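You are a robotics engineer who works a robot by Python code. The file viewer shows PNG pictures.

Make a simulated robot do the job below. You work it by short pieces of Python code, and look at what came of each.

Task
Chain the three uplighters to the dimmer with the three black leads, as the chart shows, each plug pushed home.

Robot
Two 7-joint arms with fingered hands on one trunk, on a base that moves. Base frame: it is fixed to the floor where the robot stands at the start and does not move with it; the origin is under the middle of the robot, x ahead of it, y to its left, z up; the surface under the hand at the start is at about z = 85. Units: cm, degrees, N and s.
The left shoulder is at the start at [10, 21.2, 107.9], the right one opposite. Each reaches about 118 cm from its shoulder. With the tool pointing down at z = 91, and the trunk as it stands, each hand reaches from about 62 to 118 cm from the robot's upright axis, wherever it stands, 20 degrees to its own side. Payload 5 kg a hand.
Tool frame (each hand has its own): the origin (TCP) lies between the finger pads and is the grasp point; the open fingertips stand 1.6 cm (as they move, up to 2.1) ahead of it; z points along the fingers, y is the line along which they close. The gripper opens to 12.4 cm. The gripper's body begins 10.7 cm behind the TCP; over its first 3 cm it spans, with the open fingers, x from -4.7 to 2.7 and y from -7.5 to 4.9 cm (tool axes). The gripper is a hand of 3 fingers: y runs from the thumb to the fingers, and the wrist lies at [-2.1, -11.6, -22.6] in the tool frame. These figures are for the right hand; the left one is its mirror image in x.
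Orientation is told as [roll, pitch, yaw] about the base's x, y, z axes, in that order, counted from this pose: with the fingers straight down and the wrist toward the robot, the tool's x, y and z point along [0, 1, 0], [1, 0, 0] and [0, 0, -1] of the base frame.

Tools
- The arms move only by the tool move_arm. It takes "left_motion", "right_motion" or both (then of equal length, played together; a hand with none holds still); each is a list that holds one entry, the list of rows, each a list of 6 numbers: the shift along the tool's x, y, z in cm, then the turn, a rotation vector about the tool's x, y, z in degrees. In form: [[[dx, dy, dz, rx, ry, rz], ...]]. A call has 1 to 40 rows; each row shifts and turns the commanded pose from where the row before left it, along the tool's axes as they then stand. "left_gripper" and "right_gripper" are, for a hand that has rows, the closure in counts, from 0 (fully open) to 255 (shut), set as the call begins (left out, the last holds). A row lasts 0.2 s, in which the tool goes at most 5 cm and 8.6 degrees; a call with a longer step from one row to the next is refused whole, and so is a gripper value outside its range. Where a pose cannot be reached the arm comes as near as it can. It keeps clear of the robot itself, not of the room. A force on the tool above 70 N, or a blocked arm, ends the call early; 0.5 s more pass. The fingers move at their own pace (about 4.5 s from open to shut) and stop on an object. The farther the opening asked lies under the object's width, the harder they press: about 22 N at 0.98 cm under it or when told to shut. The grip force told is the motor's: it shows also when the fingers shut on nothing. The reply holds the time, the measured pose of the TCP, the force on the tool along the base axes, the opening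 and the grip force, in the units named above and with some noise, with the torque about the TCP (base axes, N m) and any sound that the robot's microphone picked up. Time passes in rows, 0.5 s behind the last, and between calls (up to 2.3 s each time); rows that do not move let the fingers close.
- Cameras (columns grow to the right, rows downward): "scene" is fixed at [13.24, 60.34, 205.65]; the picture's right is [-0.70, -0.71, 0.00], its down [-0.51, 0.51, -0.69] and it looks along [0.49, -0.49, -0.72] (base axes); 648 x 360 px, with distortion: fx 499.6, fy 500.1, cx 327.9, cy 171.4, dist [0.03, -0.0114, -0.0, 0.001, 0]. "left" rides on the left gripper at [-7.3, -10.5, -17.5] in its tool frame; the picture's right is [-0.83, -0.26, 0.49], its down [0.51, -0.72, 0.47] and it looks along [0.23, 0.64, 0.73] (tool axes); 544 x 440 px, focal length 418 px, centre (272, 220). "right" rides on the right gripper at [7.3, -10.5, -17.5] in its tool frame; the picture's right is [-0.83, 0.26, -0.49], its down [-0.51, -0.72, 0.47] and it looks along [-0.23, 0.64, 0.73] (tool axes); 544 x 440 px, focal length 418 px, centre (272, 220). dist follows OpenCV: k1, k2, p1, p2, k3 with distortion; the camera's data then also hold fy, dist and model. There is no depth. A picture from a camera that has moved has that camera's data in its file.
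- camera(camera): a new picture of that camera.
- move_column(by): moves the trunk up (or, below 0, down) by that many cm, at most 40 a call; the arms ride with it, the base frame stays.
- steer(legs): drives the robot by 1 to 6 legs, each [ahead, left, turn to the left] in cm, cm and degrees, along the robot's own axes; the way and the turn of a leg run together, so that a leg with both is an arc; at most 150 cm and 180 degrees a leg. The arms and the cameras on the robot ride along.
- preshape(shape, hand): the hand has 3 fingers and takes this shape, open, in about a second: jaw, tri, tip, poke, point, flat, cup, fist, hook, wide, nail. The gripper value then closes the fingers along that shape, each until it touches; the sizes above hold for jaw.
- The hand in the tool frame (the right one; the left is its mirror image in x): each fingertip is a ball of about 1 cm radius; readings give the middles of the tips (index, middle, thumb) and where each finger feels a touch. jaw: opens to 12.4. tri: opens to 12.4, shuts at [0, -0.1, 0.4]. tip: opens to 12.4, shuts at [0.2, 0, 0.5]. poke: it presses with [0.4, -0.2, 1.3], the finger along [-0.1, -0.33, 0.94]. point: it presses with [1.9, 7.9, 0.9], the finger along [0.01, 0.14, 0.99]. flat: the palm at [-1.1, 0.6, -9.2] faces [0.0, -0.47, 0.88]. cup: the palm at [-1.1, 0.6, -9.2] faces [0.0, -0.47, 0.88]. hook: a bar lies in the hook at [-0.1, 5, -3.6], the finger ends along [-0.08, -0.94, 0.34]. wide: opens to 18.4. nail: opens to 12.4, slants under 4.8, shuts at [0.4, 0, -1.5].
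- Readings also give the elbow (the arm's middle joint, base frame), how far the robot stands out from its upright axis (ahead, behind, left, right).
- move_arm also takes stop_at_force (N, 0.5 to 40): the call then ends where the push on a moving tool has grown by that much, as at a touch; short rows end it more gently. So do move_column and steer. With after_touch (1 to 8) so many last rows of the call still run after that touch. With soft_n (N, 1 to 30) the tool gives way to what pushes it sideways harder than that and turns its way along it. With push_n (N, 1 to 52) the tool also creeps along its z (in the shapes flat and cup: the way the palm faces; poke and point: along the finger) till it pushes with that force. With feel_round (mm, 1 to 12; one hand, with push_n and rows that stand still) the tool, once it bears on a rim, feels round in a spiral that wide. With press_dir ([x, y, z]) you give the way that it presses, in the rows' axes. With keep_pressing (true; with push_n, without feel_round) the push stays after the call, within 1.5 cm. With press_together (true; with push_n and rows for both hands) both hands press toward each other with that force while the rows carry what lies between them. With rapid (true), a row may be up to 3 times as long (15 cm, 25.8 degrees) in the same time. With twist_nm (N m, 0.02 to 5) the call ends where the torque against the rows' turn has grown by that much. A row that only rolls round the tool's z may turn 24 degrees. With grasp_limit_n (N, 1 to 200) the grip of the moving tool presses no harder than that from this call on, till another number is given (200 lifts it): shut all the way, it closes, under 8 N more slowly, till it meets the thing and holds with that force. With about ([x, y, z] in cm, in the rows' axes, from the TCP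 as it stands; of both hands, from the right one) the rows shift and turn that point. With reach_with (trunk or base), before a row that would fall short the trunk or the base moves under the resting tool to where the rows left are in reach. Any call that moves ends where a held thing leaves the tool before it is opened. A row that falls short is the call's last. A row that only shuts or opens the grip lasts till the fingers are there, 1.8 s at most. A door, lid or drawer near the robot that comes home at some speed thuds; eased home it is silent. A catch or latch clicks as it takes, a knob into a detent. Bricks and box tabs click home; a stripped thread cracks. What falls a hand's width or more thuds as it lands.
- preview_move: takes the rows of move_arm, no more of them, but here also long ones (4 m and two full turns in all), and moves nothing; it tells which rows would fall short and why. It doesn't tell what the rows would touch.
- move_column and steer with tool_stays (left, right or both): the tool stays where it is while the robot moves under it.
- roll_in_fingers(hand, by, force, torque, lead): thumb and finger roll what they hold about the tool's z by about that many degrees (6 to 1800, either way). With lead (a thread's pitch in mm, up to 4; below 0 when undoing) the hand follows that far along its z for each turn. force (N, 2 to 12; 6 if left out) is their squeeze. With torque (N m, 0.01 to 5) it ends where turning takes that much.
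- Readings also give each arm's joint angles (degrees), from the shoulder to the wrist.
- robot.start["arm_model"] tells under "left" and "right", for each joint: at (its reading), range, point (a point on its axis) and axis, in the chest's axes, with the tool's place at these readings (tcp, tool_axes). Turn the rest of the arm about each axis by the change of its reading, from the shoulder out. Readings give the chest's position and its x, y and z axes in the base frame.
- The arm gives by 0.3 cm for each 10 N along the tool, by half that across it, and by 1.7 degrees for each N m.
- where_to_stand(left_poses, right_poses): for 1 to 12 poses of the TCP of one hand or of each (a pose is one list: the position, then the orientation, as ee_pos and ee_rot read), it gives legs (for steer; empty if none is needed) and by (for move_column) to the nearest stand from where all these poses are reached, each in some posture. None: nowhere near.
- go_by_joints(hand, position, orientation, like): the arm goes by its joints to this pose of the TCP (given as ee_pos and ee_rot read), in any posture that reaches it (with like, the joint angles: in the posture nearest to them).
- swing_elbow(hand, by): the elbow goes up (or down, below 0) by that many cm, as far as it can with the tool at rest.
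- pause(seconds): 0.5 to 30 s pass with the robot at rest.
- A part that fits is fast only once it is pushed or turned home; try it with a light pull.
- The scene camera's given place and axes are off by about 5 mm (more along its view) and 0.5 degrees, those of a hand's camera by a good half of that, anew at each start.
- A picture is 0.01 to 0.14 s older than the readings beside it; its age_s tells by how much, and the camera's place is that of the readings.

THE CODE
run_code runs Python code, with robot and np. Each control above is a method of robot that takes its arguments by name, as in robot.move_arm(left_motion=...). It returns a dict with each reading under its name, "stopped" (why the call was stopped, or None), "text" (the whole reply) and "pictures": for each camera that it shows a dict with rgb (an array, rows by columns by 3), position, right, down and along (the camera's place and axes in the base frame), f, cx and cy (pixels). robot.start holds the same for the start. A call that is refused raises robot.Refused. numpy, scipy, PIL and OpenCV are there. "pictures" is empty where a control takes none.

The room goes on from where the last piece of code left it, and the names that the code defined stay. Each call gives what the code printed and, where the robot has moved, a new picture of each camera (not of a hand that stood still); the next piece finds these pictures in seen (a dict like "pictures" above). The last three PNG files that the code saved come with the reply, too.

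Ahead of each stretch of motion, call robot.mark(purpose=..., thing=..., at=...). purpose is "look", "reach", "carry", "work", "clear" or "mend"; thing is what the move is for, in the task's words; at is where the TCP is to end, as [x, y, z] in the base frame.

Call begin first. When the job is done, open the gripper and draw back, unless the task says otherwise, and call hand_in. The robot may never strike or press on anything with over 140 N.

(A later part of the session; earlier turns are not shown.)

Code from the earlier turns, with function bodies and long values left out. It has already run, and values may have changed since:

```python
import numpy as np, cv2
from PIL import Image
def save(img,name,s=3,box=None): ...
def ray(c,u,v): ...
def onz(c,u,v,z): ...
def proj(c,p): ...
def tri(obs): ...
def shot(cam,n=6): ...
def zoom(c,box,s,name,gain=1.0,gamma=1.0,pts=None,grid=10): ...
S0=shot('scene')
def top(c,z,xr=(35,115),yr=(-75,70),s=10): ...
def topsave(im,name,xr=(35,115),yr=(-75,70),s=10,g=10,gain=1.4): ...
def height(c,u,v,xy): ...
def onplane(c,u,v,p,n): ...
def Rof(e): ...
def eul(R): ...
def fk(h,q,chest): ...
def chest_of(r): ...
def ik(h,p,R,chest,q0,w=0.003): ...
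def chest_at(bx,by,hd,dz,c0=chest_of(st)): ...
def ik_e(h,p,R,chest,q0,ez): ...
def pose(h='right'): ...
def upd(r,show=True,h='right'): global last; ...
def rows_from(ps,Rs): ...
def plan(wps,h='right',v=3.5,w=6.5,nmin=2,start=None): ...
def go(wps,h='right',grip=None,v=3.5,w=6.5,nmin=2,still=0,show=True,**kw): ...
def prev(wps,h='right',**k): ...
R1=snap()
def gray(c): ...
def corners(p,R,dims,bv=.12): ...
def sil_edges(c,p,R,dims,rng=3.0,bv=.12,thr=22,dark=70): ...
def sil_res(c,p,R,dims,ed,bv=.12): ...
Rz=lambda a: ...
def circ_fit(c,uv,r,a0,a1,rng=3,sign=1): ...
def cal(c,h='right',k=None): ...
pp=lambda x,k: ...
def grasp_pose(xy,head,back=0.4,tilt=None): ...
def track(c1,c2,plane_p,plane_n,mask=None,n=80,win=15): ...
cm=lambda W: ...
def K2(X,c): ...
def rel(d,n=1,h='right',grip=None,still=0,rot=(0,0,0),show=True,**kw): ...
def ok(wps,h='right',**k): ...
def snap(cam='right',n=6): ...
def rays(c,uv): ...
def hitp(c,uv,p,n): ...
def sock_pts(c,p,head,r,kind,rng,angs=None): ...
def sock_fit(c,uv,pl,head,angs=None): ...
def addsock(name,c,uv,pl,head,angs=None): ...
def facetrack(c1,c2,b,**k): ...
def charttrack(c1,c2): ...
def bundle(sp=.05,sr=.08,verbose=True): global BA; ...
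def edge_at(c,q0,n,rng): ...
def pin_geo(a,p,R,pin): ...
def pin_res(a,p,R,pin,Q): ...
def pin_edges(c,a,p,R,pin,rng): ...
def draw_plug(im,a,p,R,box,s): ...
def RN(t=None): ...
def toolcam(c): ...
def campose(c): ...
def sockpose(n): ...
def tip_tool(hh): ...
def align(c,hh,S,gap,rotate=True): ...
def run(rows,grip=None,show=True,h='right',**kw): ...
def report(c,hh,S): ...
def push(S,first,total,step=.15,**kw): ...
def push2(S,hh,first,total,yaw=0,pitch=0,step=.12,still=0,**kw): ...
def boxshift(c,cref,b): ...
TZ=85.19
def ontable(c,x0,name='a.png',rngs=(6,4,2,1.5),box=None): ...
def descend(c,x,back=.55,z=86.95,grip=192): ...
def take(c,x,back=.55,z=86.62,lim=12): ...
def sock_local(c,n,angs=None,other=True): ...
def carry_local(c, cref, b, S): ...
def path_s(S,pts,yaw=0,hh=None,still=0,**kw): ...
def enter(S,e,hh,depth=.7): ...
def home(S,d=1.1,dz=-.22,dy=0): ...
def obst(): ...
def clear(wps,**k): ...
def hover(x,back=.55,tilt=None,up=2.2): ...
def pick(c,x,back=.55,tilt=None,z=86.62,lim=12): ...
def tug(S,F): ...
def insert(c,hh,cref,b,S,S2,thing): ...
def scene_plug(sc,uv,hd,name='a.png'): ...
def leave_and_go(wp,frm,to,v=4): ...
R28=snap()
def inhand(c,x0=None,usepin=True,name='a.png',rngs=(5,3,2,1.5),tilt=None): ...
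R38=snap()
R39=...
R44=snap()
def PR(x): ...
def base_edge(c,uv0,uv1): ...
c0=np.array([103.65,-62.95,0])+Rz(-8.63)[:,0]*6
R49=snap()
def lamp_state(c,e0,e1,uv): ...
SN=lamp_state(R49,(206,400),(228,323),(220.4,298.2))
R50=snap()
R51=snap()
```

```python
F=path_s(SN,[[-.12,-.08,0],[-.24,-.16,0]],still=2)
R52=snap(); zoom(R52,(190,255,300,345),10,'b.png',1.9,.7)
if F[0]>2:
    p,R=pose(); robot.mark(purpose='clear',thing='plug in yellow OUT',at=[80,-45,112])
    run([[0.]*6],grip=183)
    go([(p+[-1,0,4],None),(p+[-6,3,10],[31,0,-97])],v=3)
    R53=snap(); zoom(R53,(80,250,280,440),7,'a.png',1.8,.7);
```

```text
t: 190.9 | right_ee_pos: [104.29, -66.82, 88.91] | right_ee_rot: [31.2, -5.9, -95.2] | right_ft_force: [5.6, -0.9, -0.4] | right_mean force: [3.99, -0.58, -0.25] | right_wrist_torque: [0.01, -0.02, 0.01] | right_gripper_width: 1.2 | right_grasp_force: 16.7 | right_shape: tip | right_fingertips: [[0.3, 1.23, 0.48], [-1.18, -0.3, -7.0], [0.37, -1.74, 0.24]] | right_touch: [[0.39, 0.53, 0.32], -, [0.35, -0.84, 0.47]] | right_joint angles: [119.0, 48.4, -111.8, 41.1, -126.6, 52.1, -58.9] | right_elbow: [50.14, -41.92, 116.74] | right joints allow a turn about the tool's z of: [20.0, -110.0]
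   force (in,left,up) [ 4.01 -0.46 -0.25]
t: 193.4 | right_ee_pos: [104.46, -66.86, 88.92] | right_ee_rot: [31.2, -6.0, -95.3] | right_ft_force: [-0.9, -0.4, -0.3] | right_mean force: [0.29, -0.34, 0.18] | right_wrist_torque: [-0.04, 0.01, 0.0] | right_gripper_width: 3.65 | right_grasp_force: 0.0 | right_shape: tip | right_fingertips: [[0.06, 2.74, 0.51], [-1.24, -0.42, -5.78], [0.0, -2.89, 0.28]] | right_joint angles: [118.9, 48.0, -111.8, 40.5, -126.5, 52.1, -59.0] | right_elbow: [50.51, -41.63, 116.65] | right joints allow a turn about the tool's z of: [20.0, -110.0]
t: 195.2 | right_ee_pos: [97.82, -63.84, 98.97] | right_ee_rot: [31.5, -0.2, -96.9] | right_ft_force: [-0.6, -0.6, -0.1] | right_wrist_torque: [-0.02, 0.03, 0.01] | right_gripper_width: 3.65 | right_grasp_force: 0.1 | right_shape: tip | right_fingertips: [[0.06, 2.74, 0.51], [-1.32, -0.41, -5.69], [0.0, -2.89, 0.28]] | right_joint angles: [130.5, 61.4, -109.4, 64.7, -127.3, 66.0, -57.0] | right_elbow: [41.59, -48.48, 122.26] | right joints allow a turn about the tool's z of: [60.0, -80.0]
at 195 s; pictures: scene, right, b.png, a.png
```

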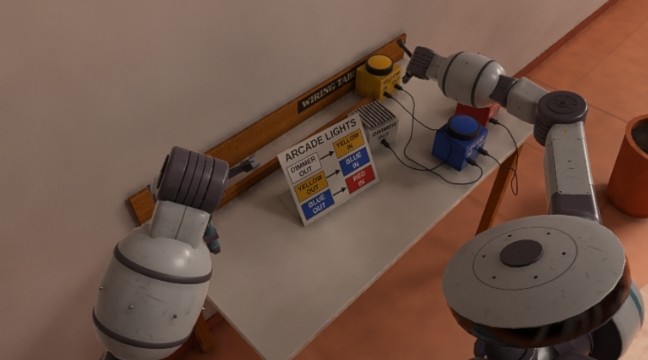

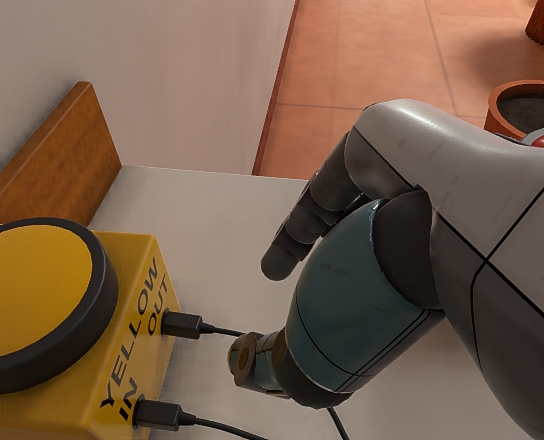

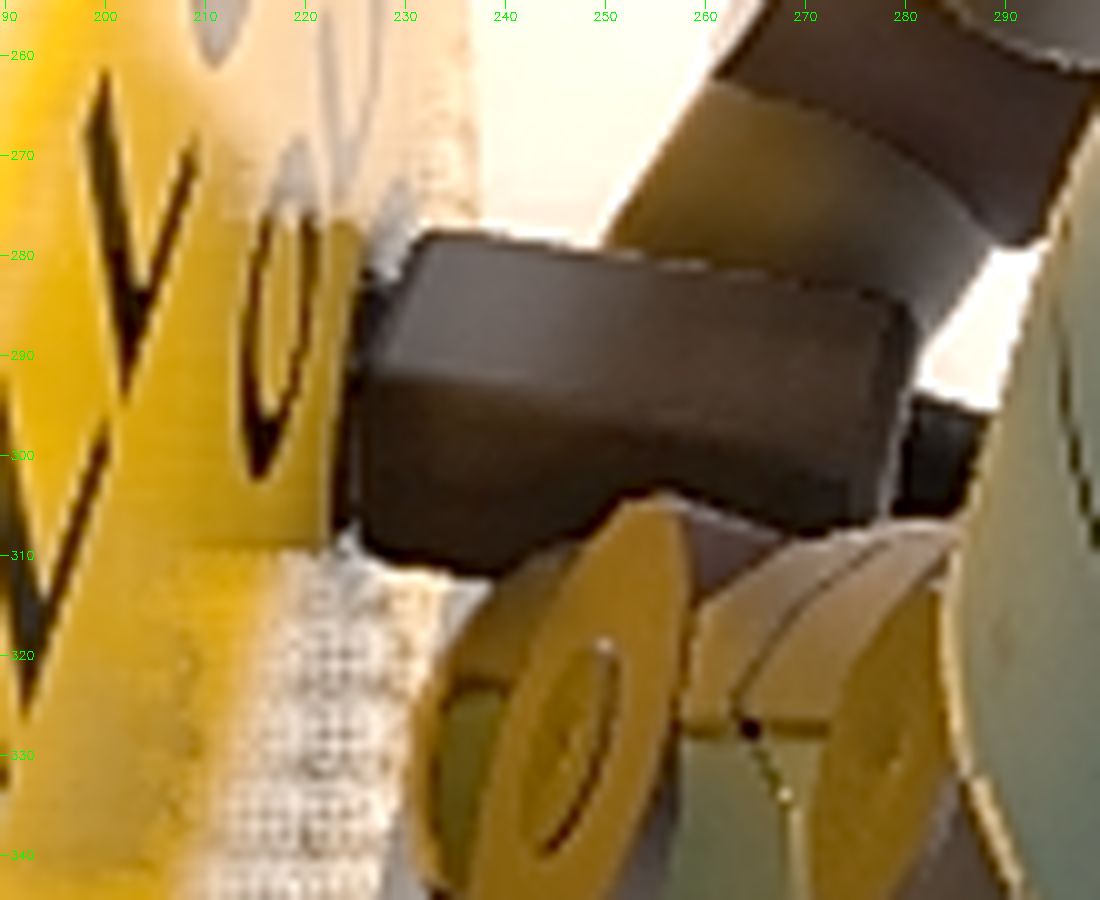

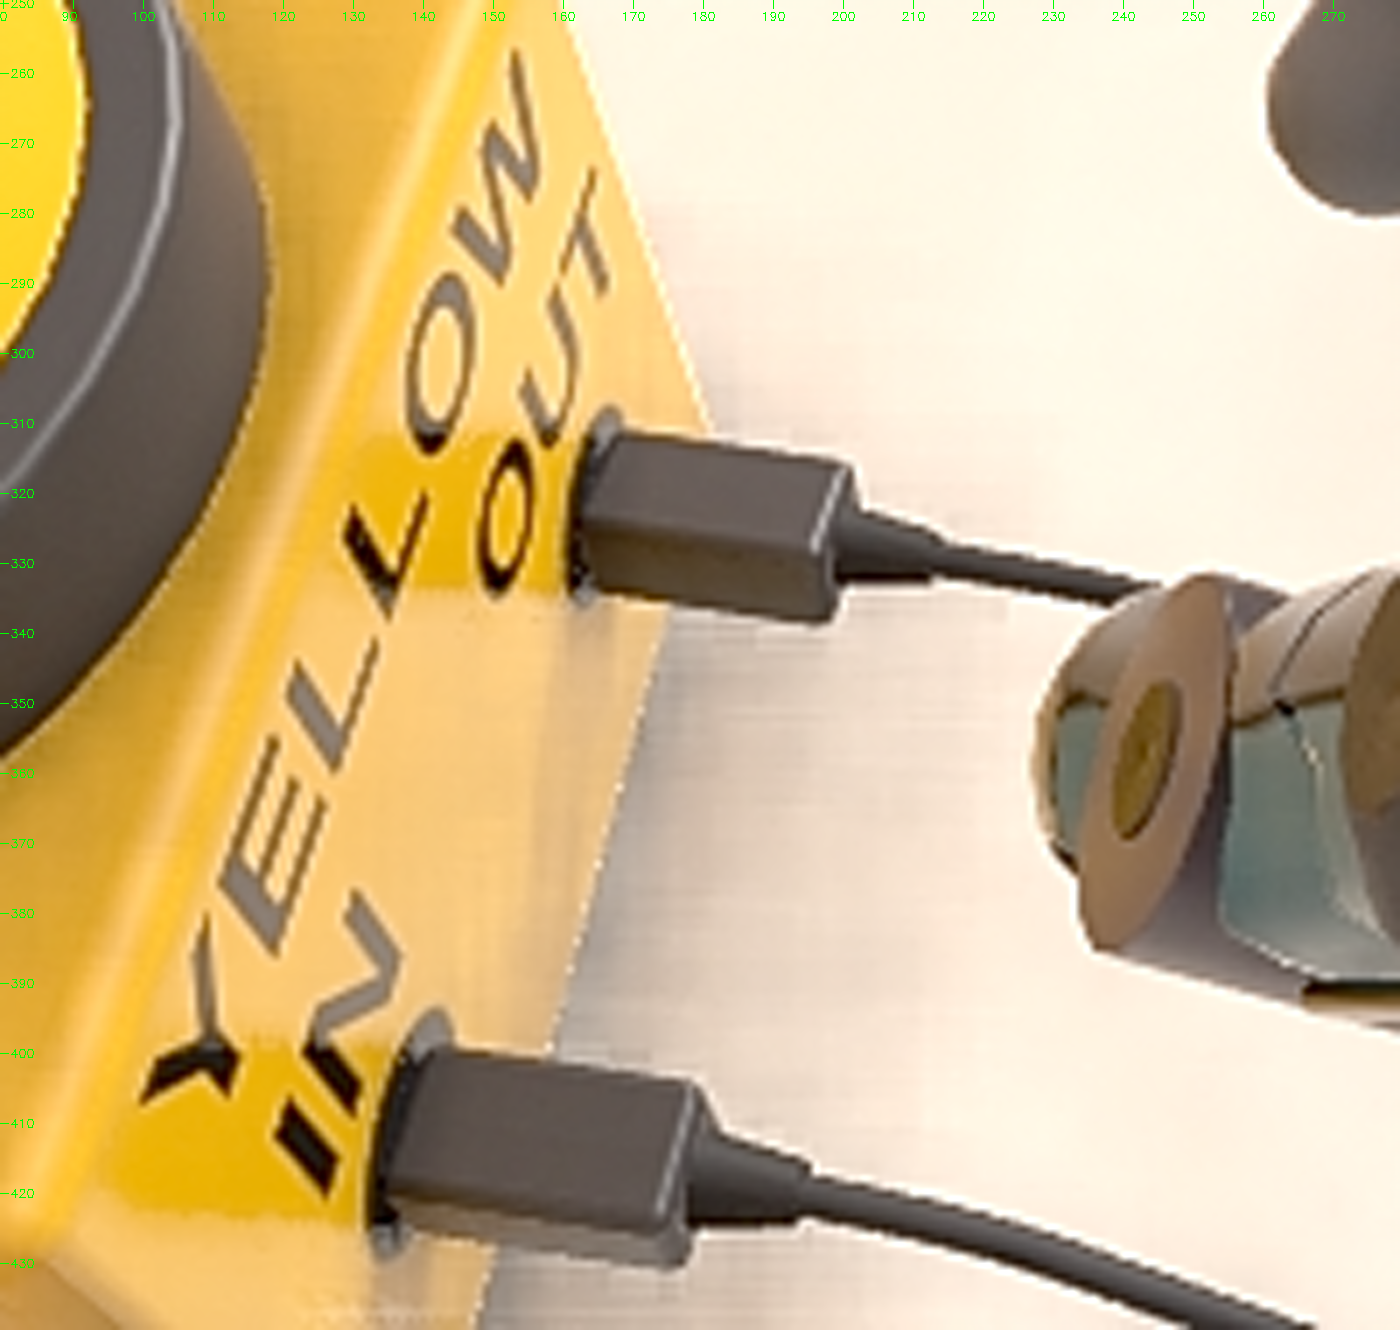

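```python
base_edge(R53,(159,396),(174,341))
wp=[([86,-56,110],[31,0,-92]),([58,-45,112],[31,0,-84])]
if clear(wp)>3 and ok(wp,v=3):
    robot.mark(purpose='clear',thing='the chained lamps',at=wp[-1][0])
    go(wp,v=3,grip=0,grasp_limit_n=200)
R54=snap(); S12=snap('scene',10)
zoom(R54,(0,120,330,440),4,'a.png',1.7,.75,grid=20); zoom(S12,(345,45,545,210),8,'b.png',1.6,.8)
d=np.abs(S12['rgb']/S12['rgb'].mean()-S0['rgb']/S0['rgb'].mean()).mean(2)*400
Image.fromarray(cv2.resize(np.clip(d[40:240,260:560],0,255).astype(np.uint8),None,fx=5,fy=5)).save('c.png')
```

```text
heading 2.779501701795387 x at y=-63 106.42055769298283 [-62.76 -67.29]
clearance {'yel': (5.7, 0, 5), 'yeltop': (6.3, 0, 5)}
18 every row is in reach
t: 199.2 | right_ee_pos: [57.98, -45.09, 112.06] | right_ee_rot: [30.8, 0.2, -83.9] | right_ft_force: [0.0, -0.1, 0.1] | right_wrist_torque: [0.02, -0.02, -0.03] | right_gripper_width: 11.81 | right_grasp_force: 0.1 | right_shape: tip | right_fingertips: [[-0.05, 7.05, 0.31], [-1.32, -0.41, -5.69], [-0.03, -7.34, 0.24]] | right_joint angles: [145.1, 106.1, -91.5, 137.8, -124.7, 98.9, -63.7] | right_elbow: [7.25, -54.83, 115.02] | right joints allow a turn about the tool's z of: [360.0, -80.0]
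at 199 s; pictures: scene, right, a.png, b.png, c.png
```

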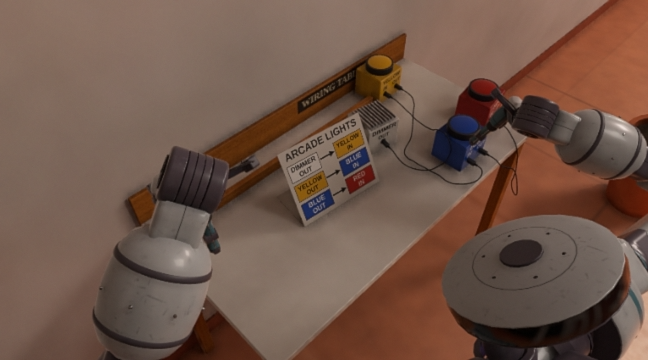

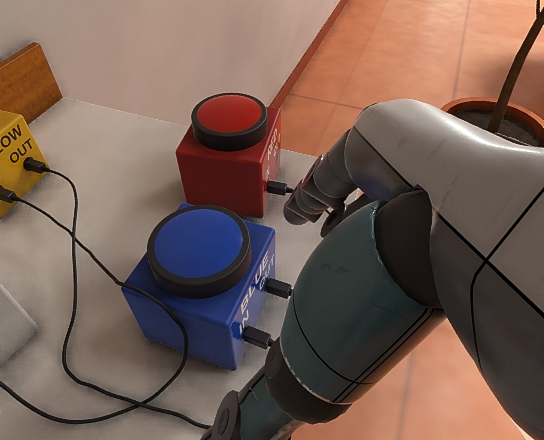

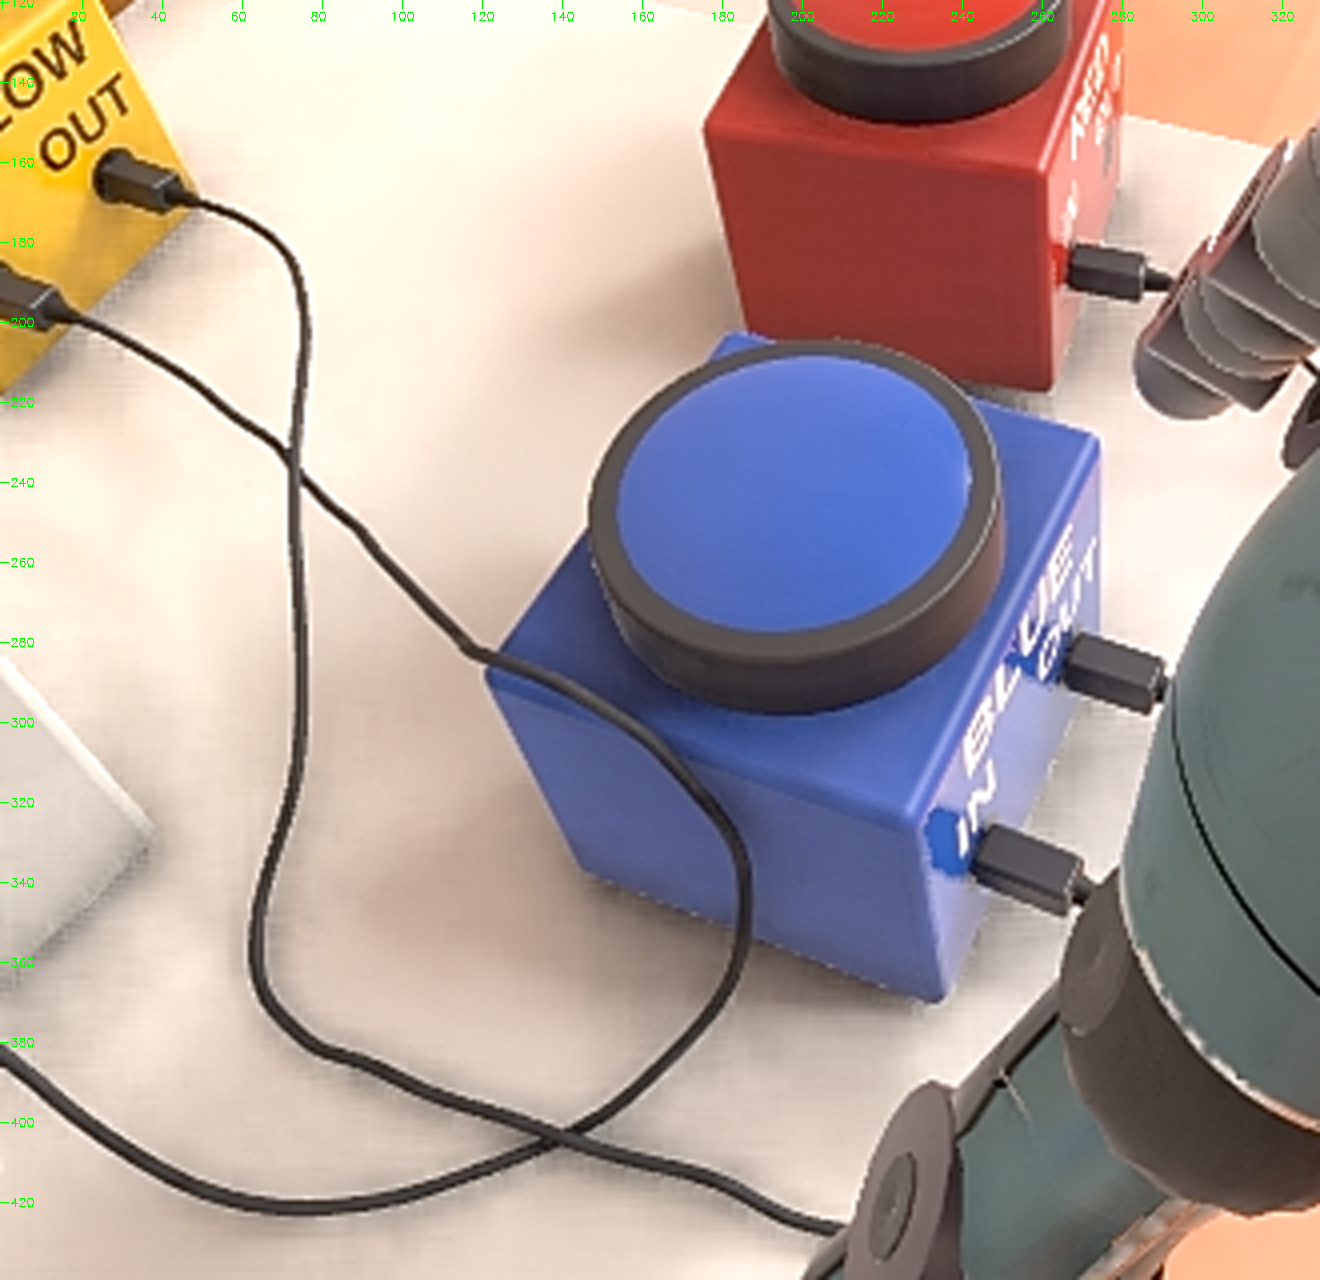

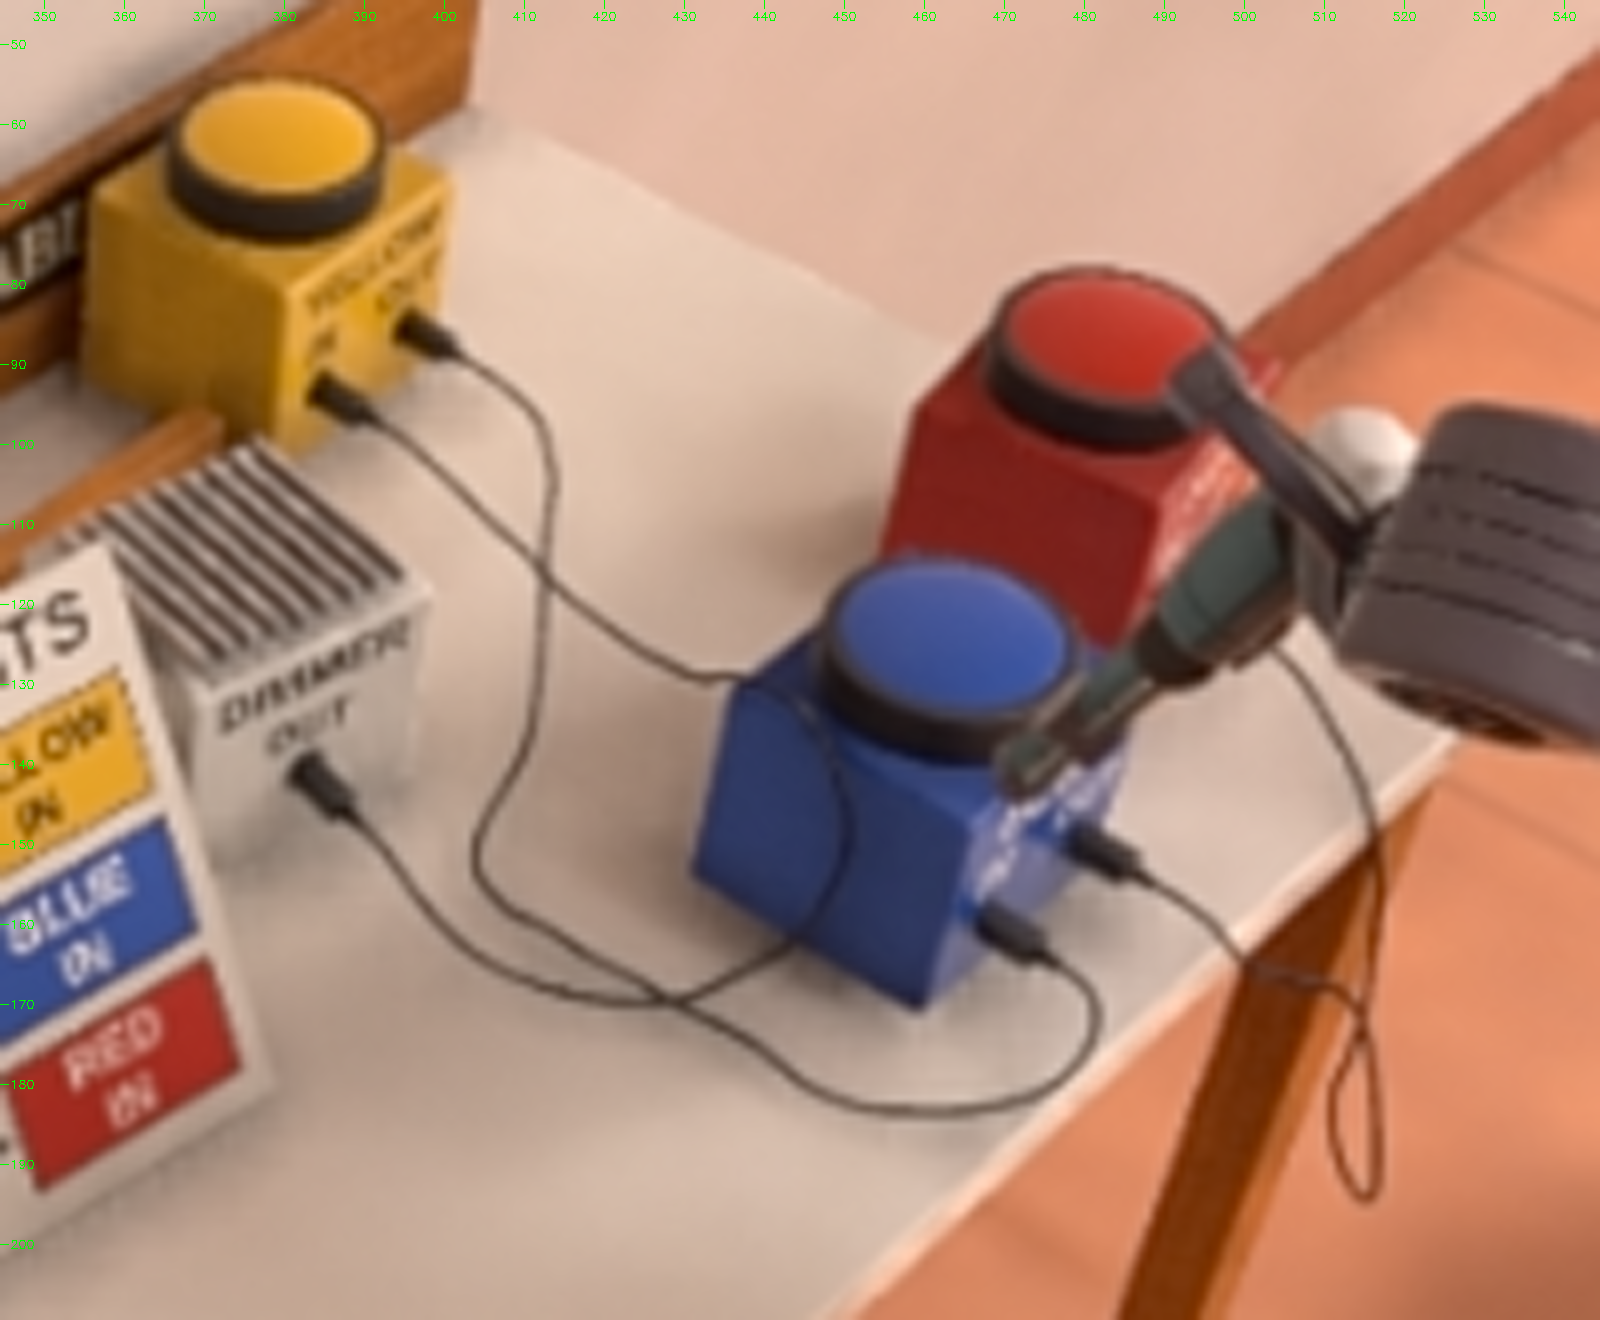

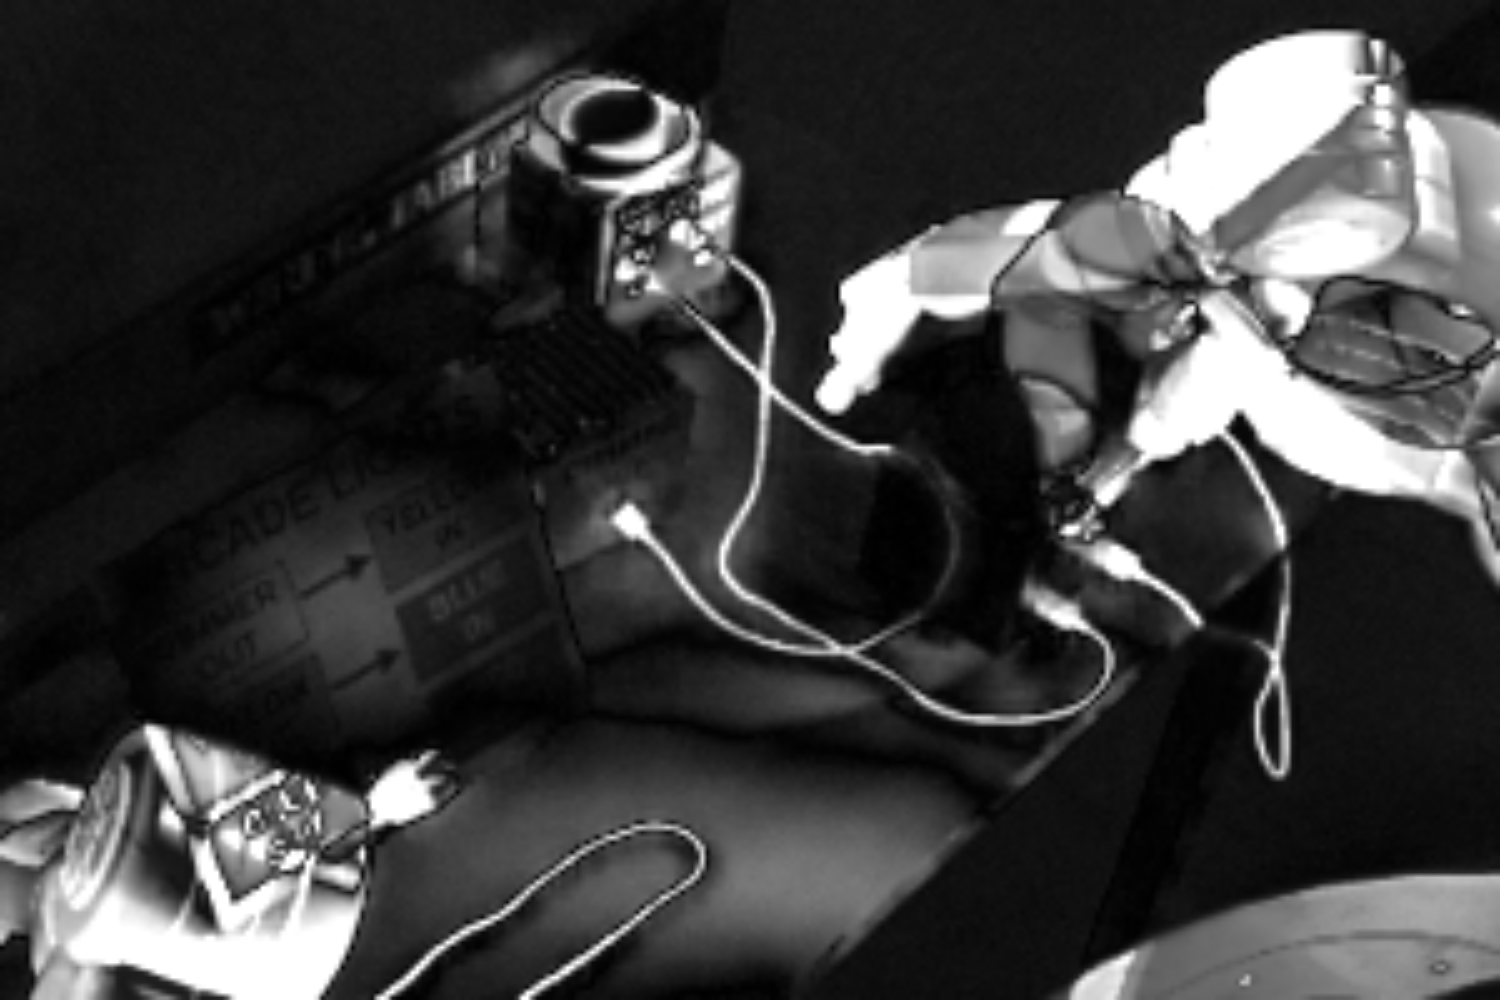

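Request:
hand_in()

```text
Handed in.
```

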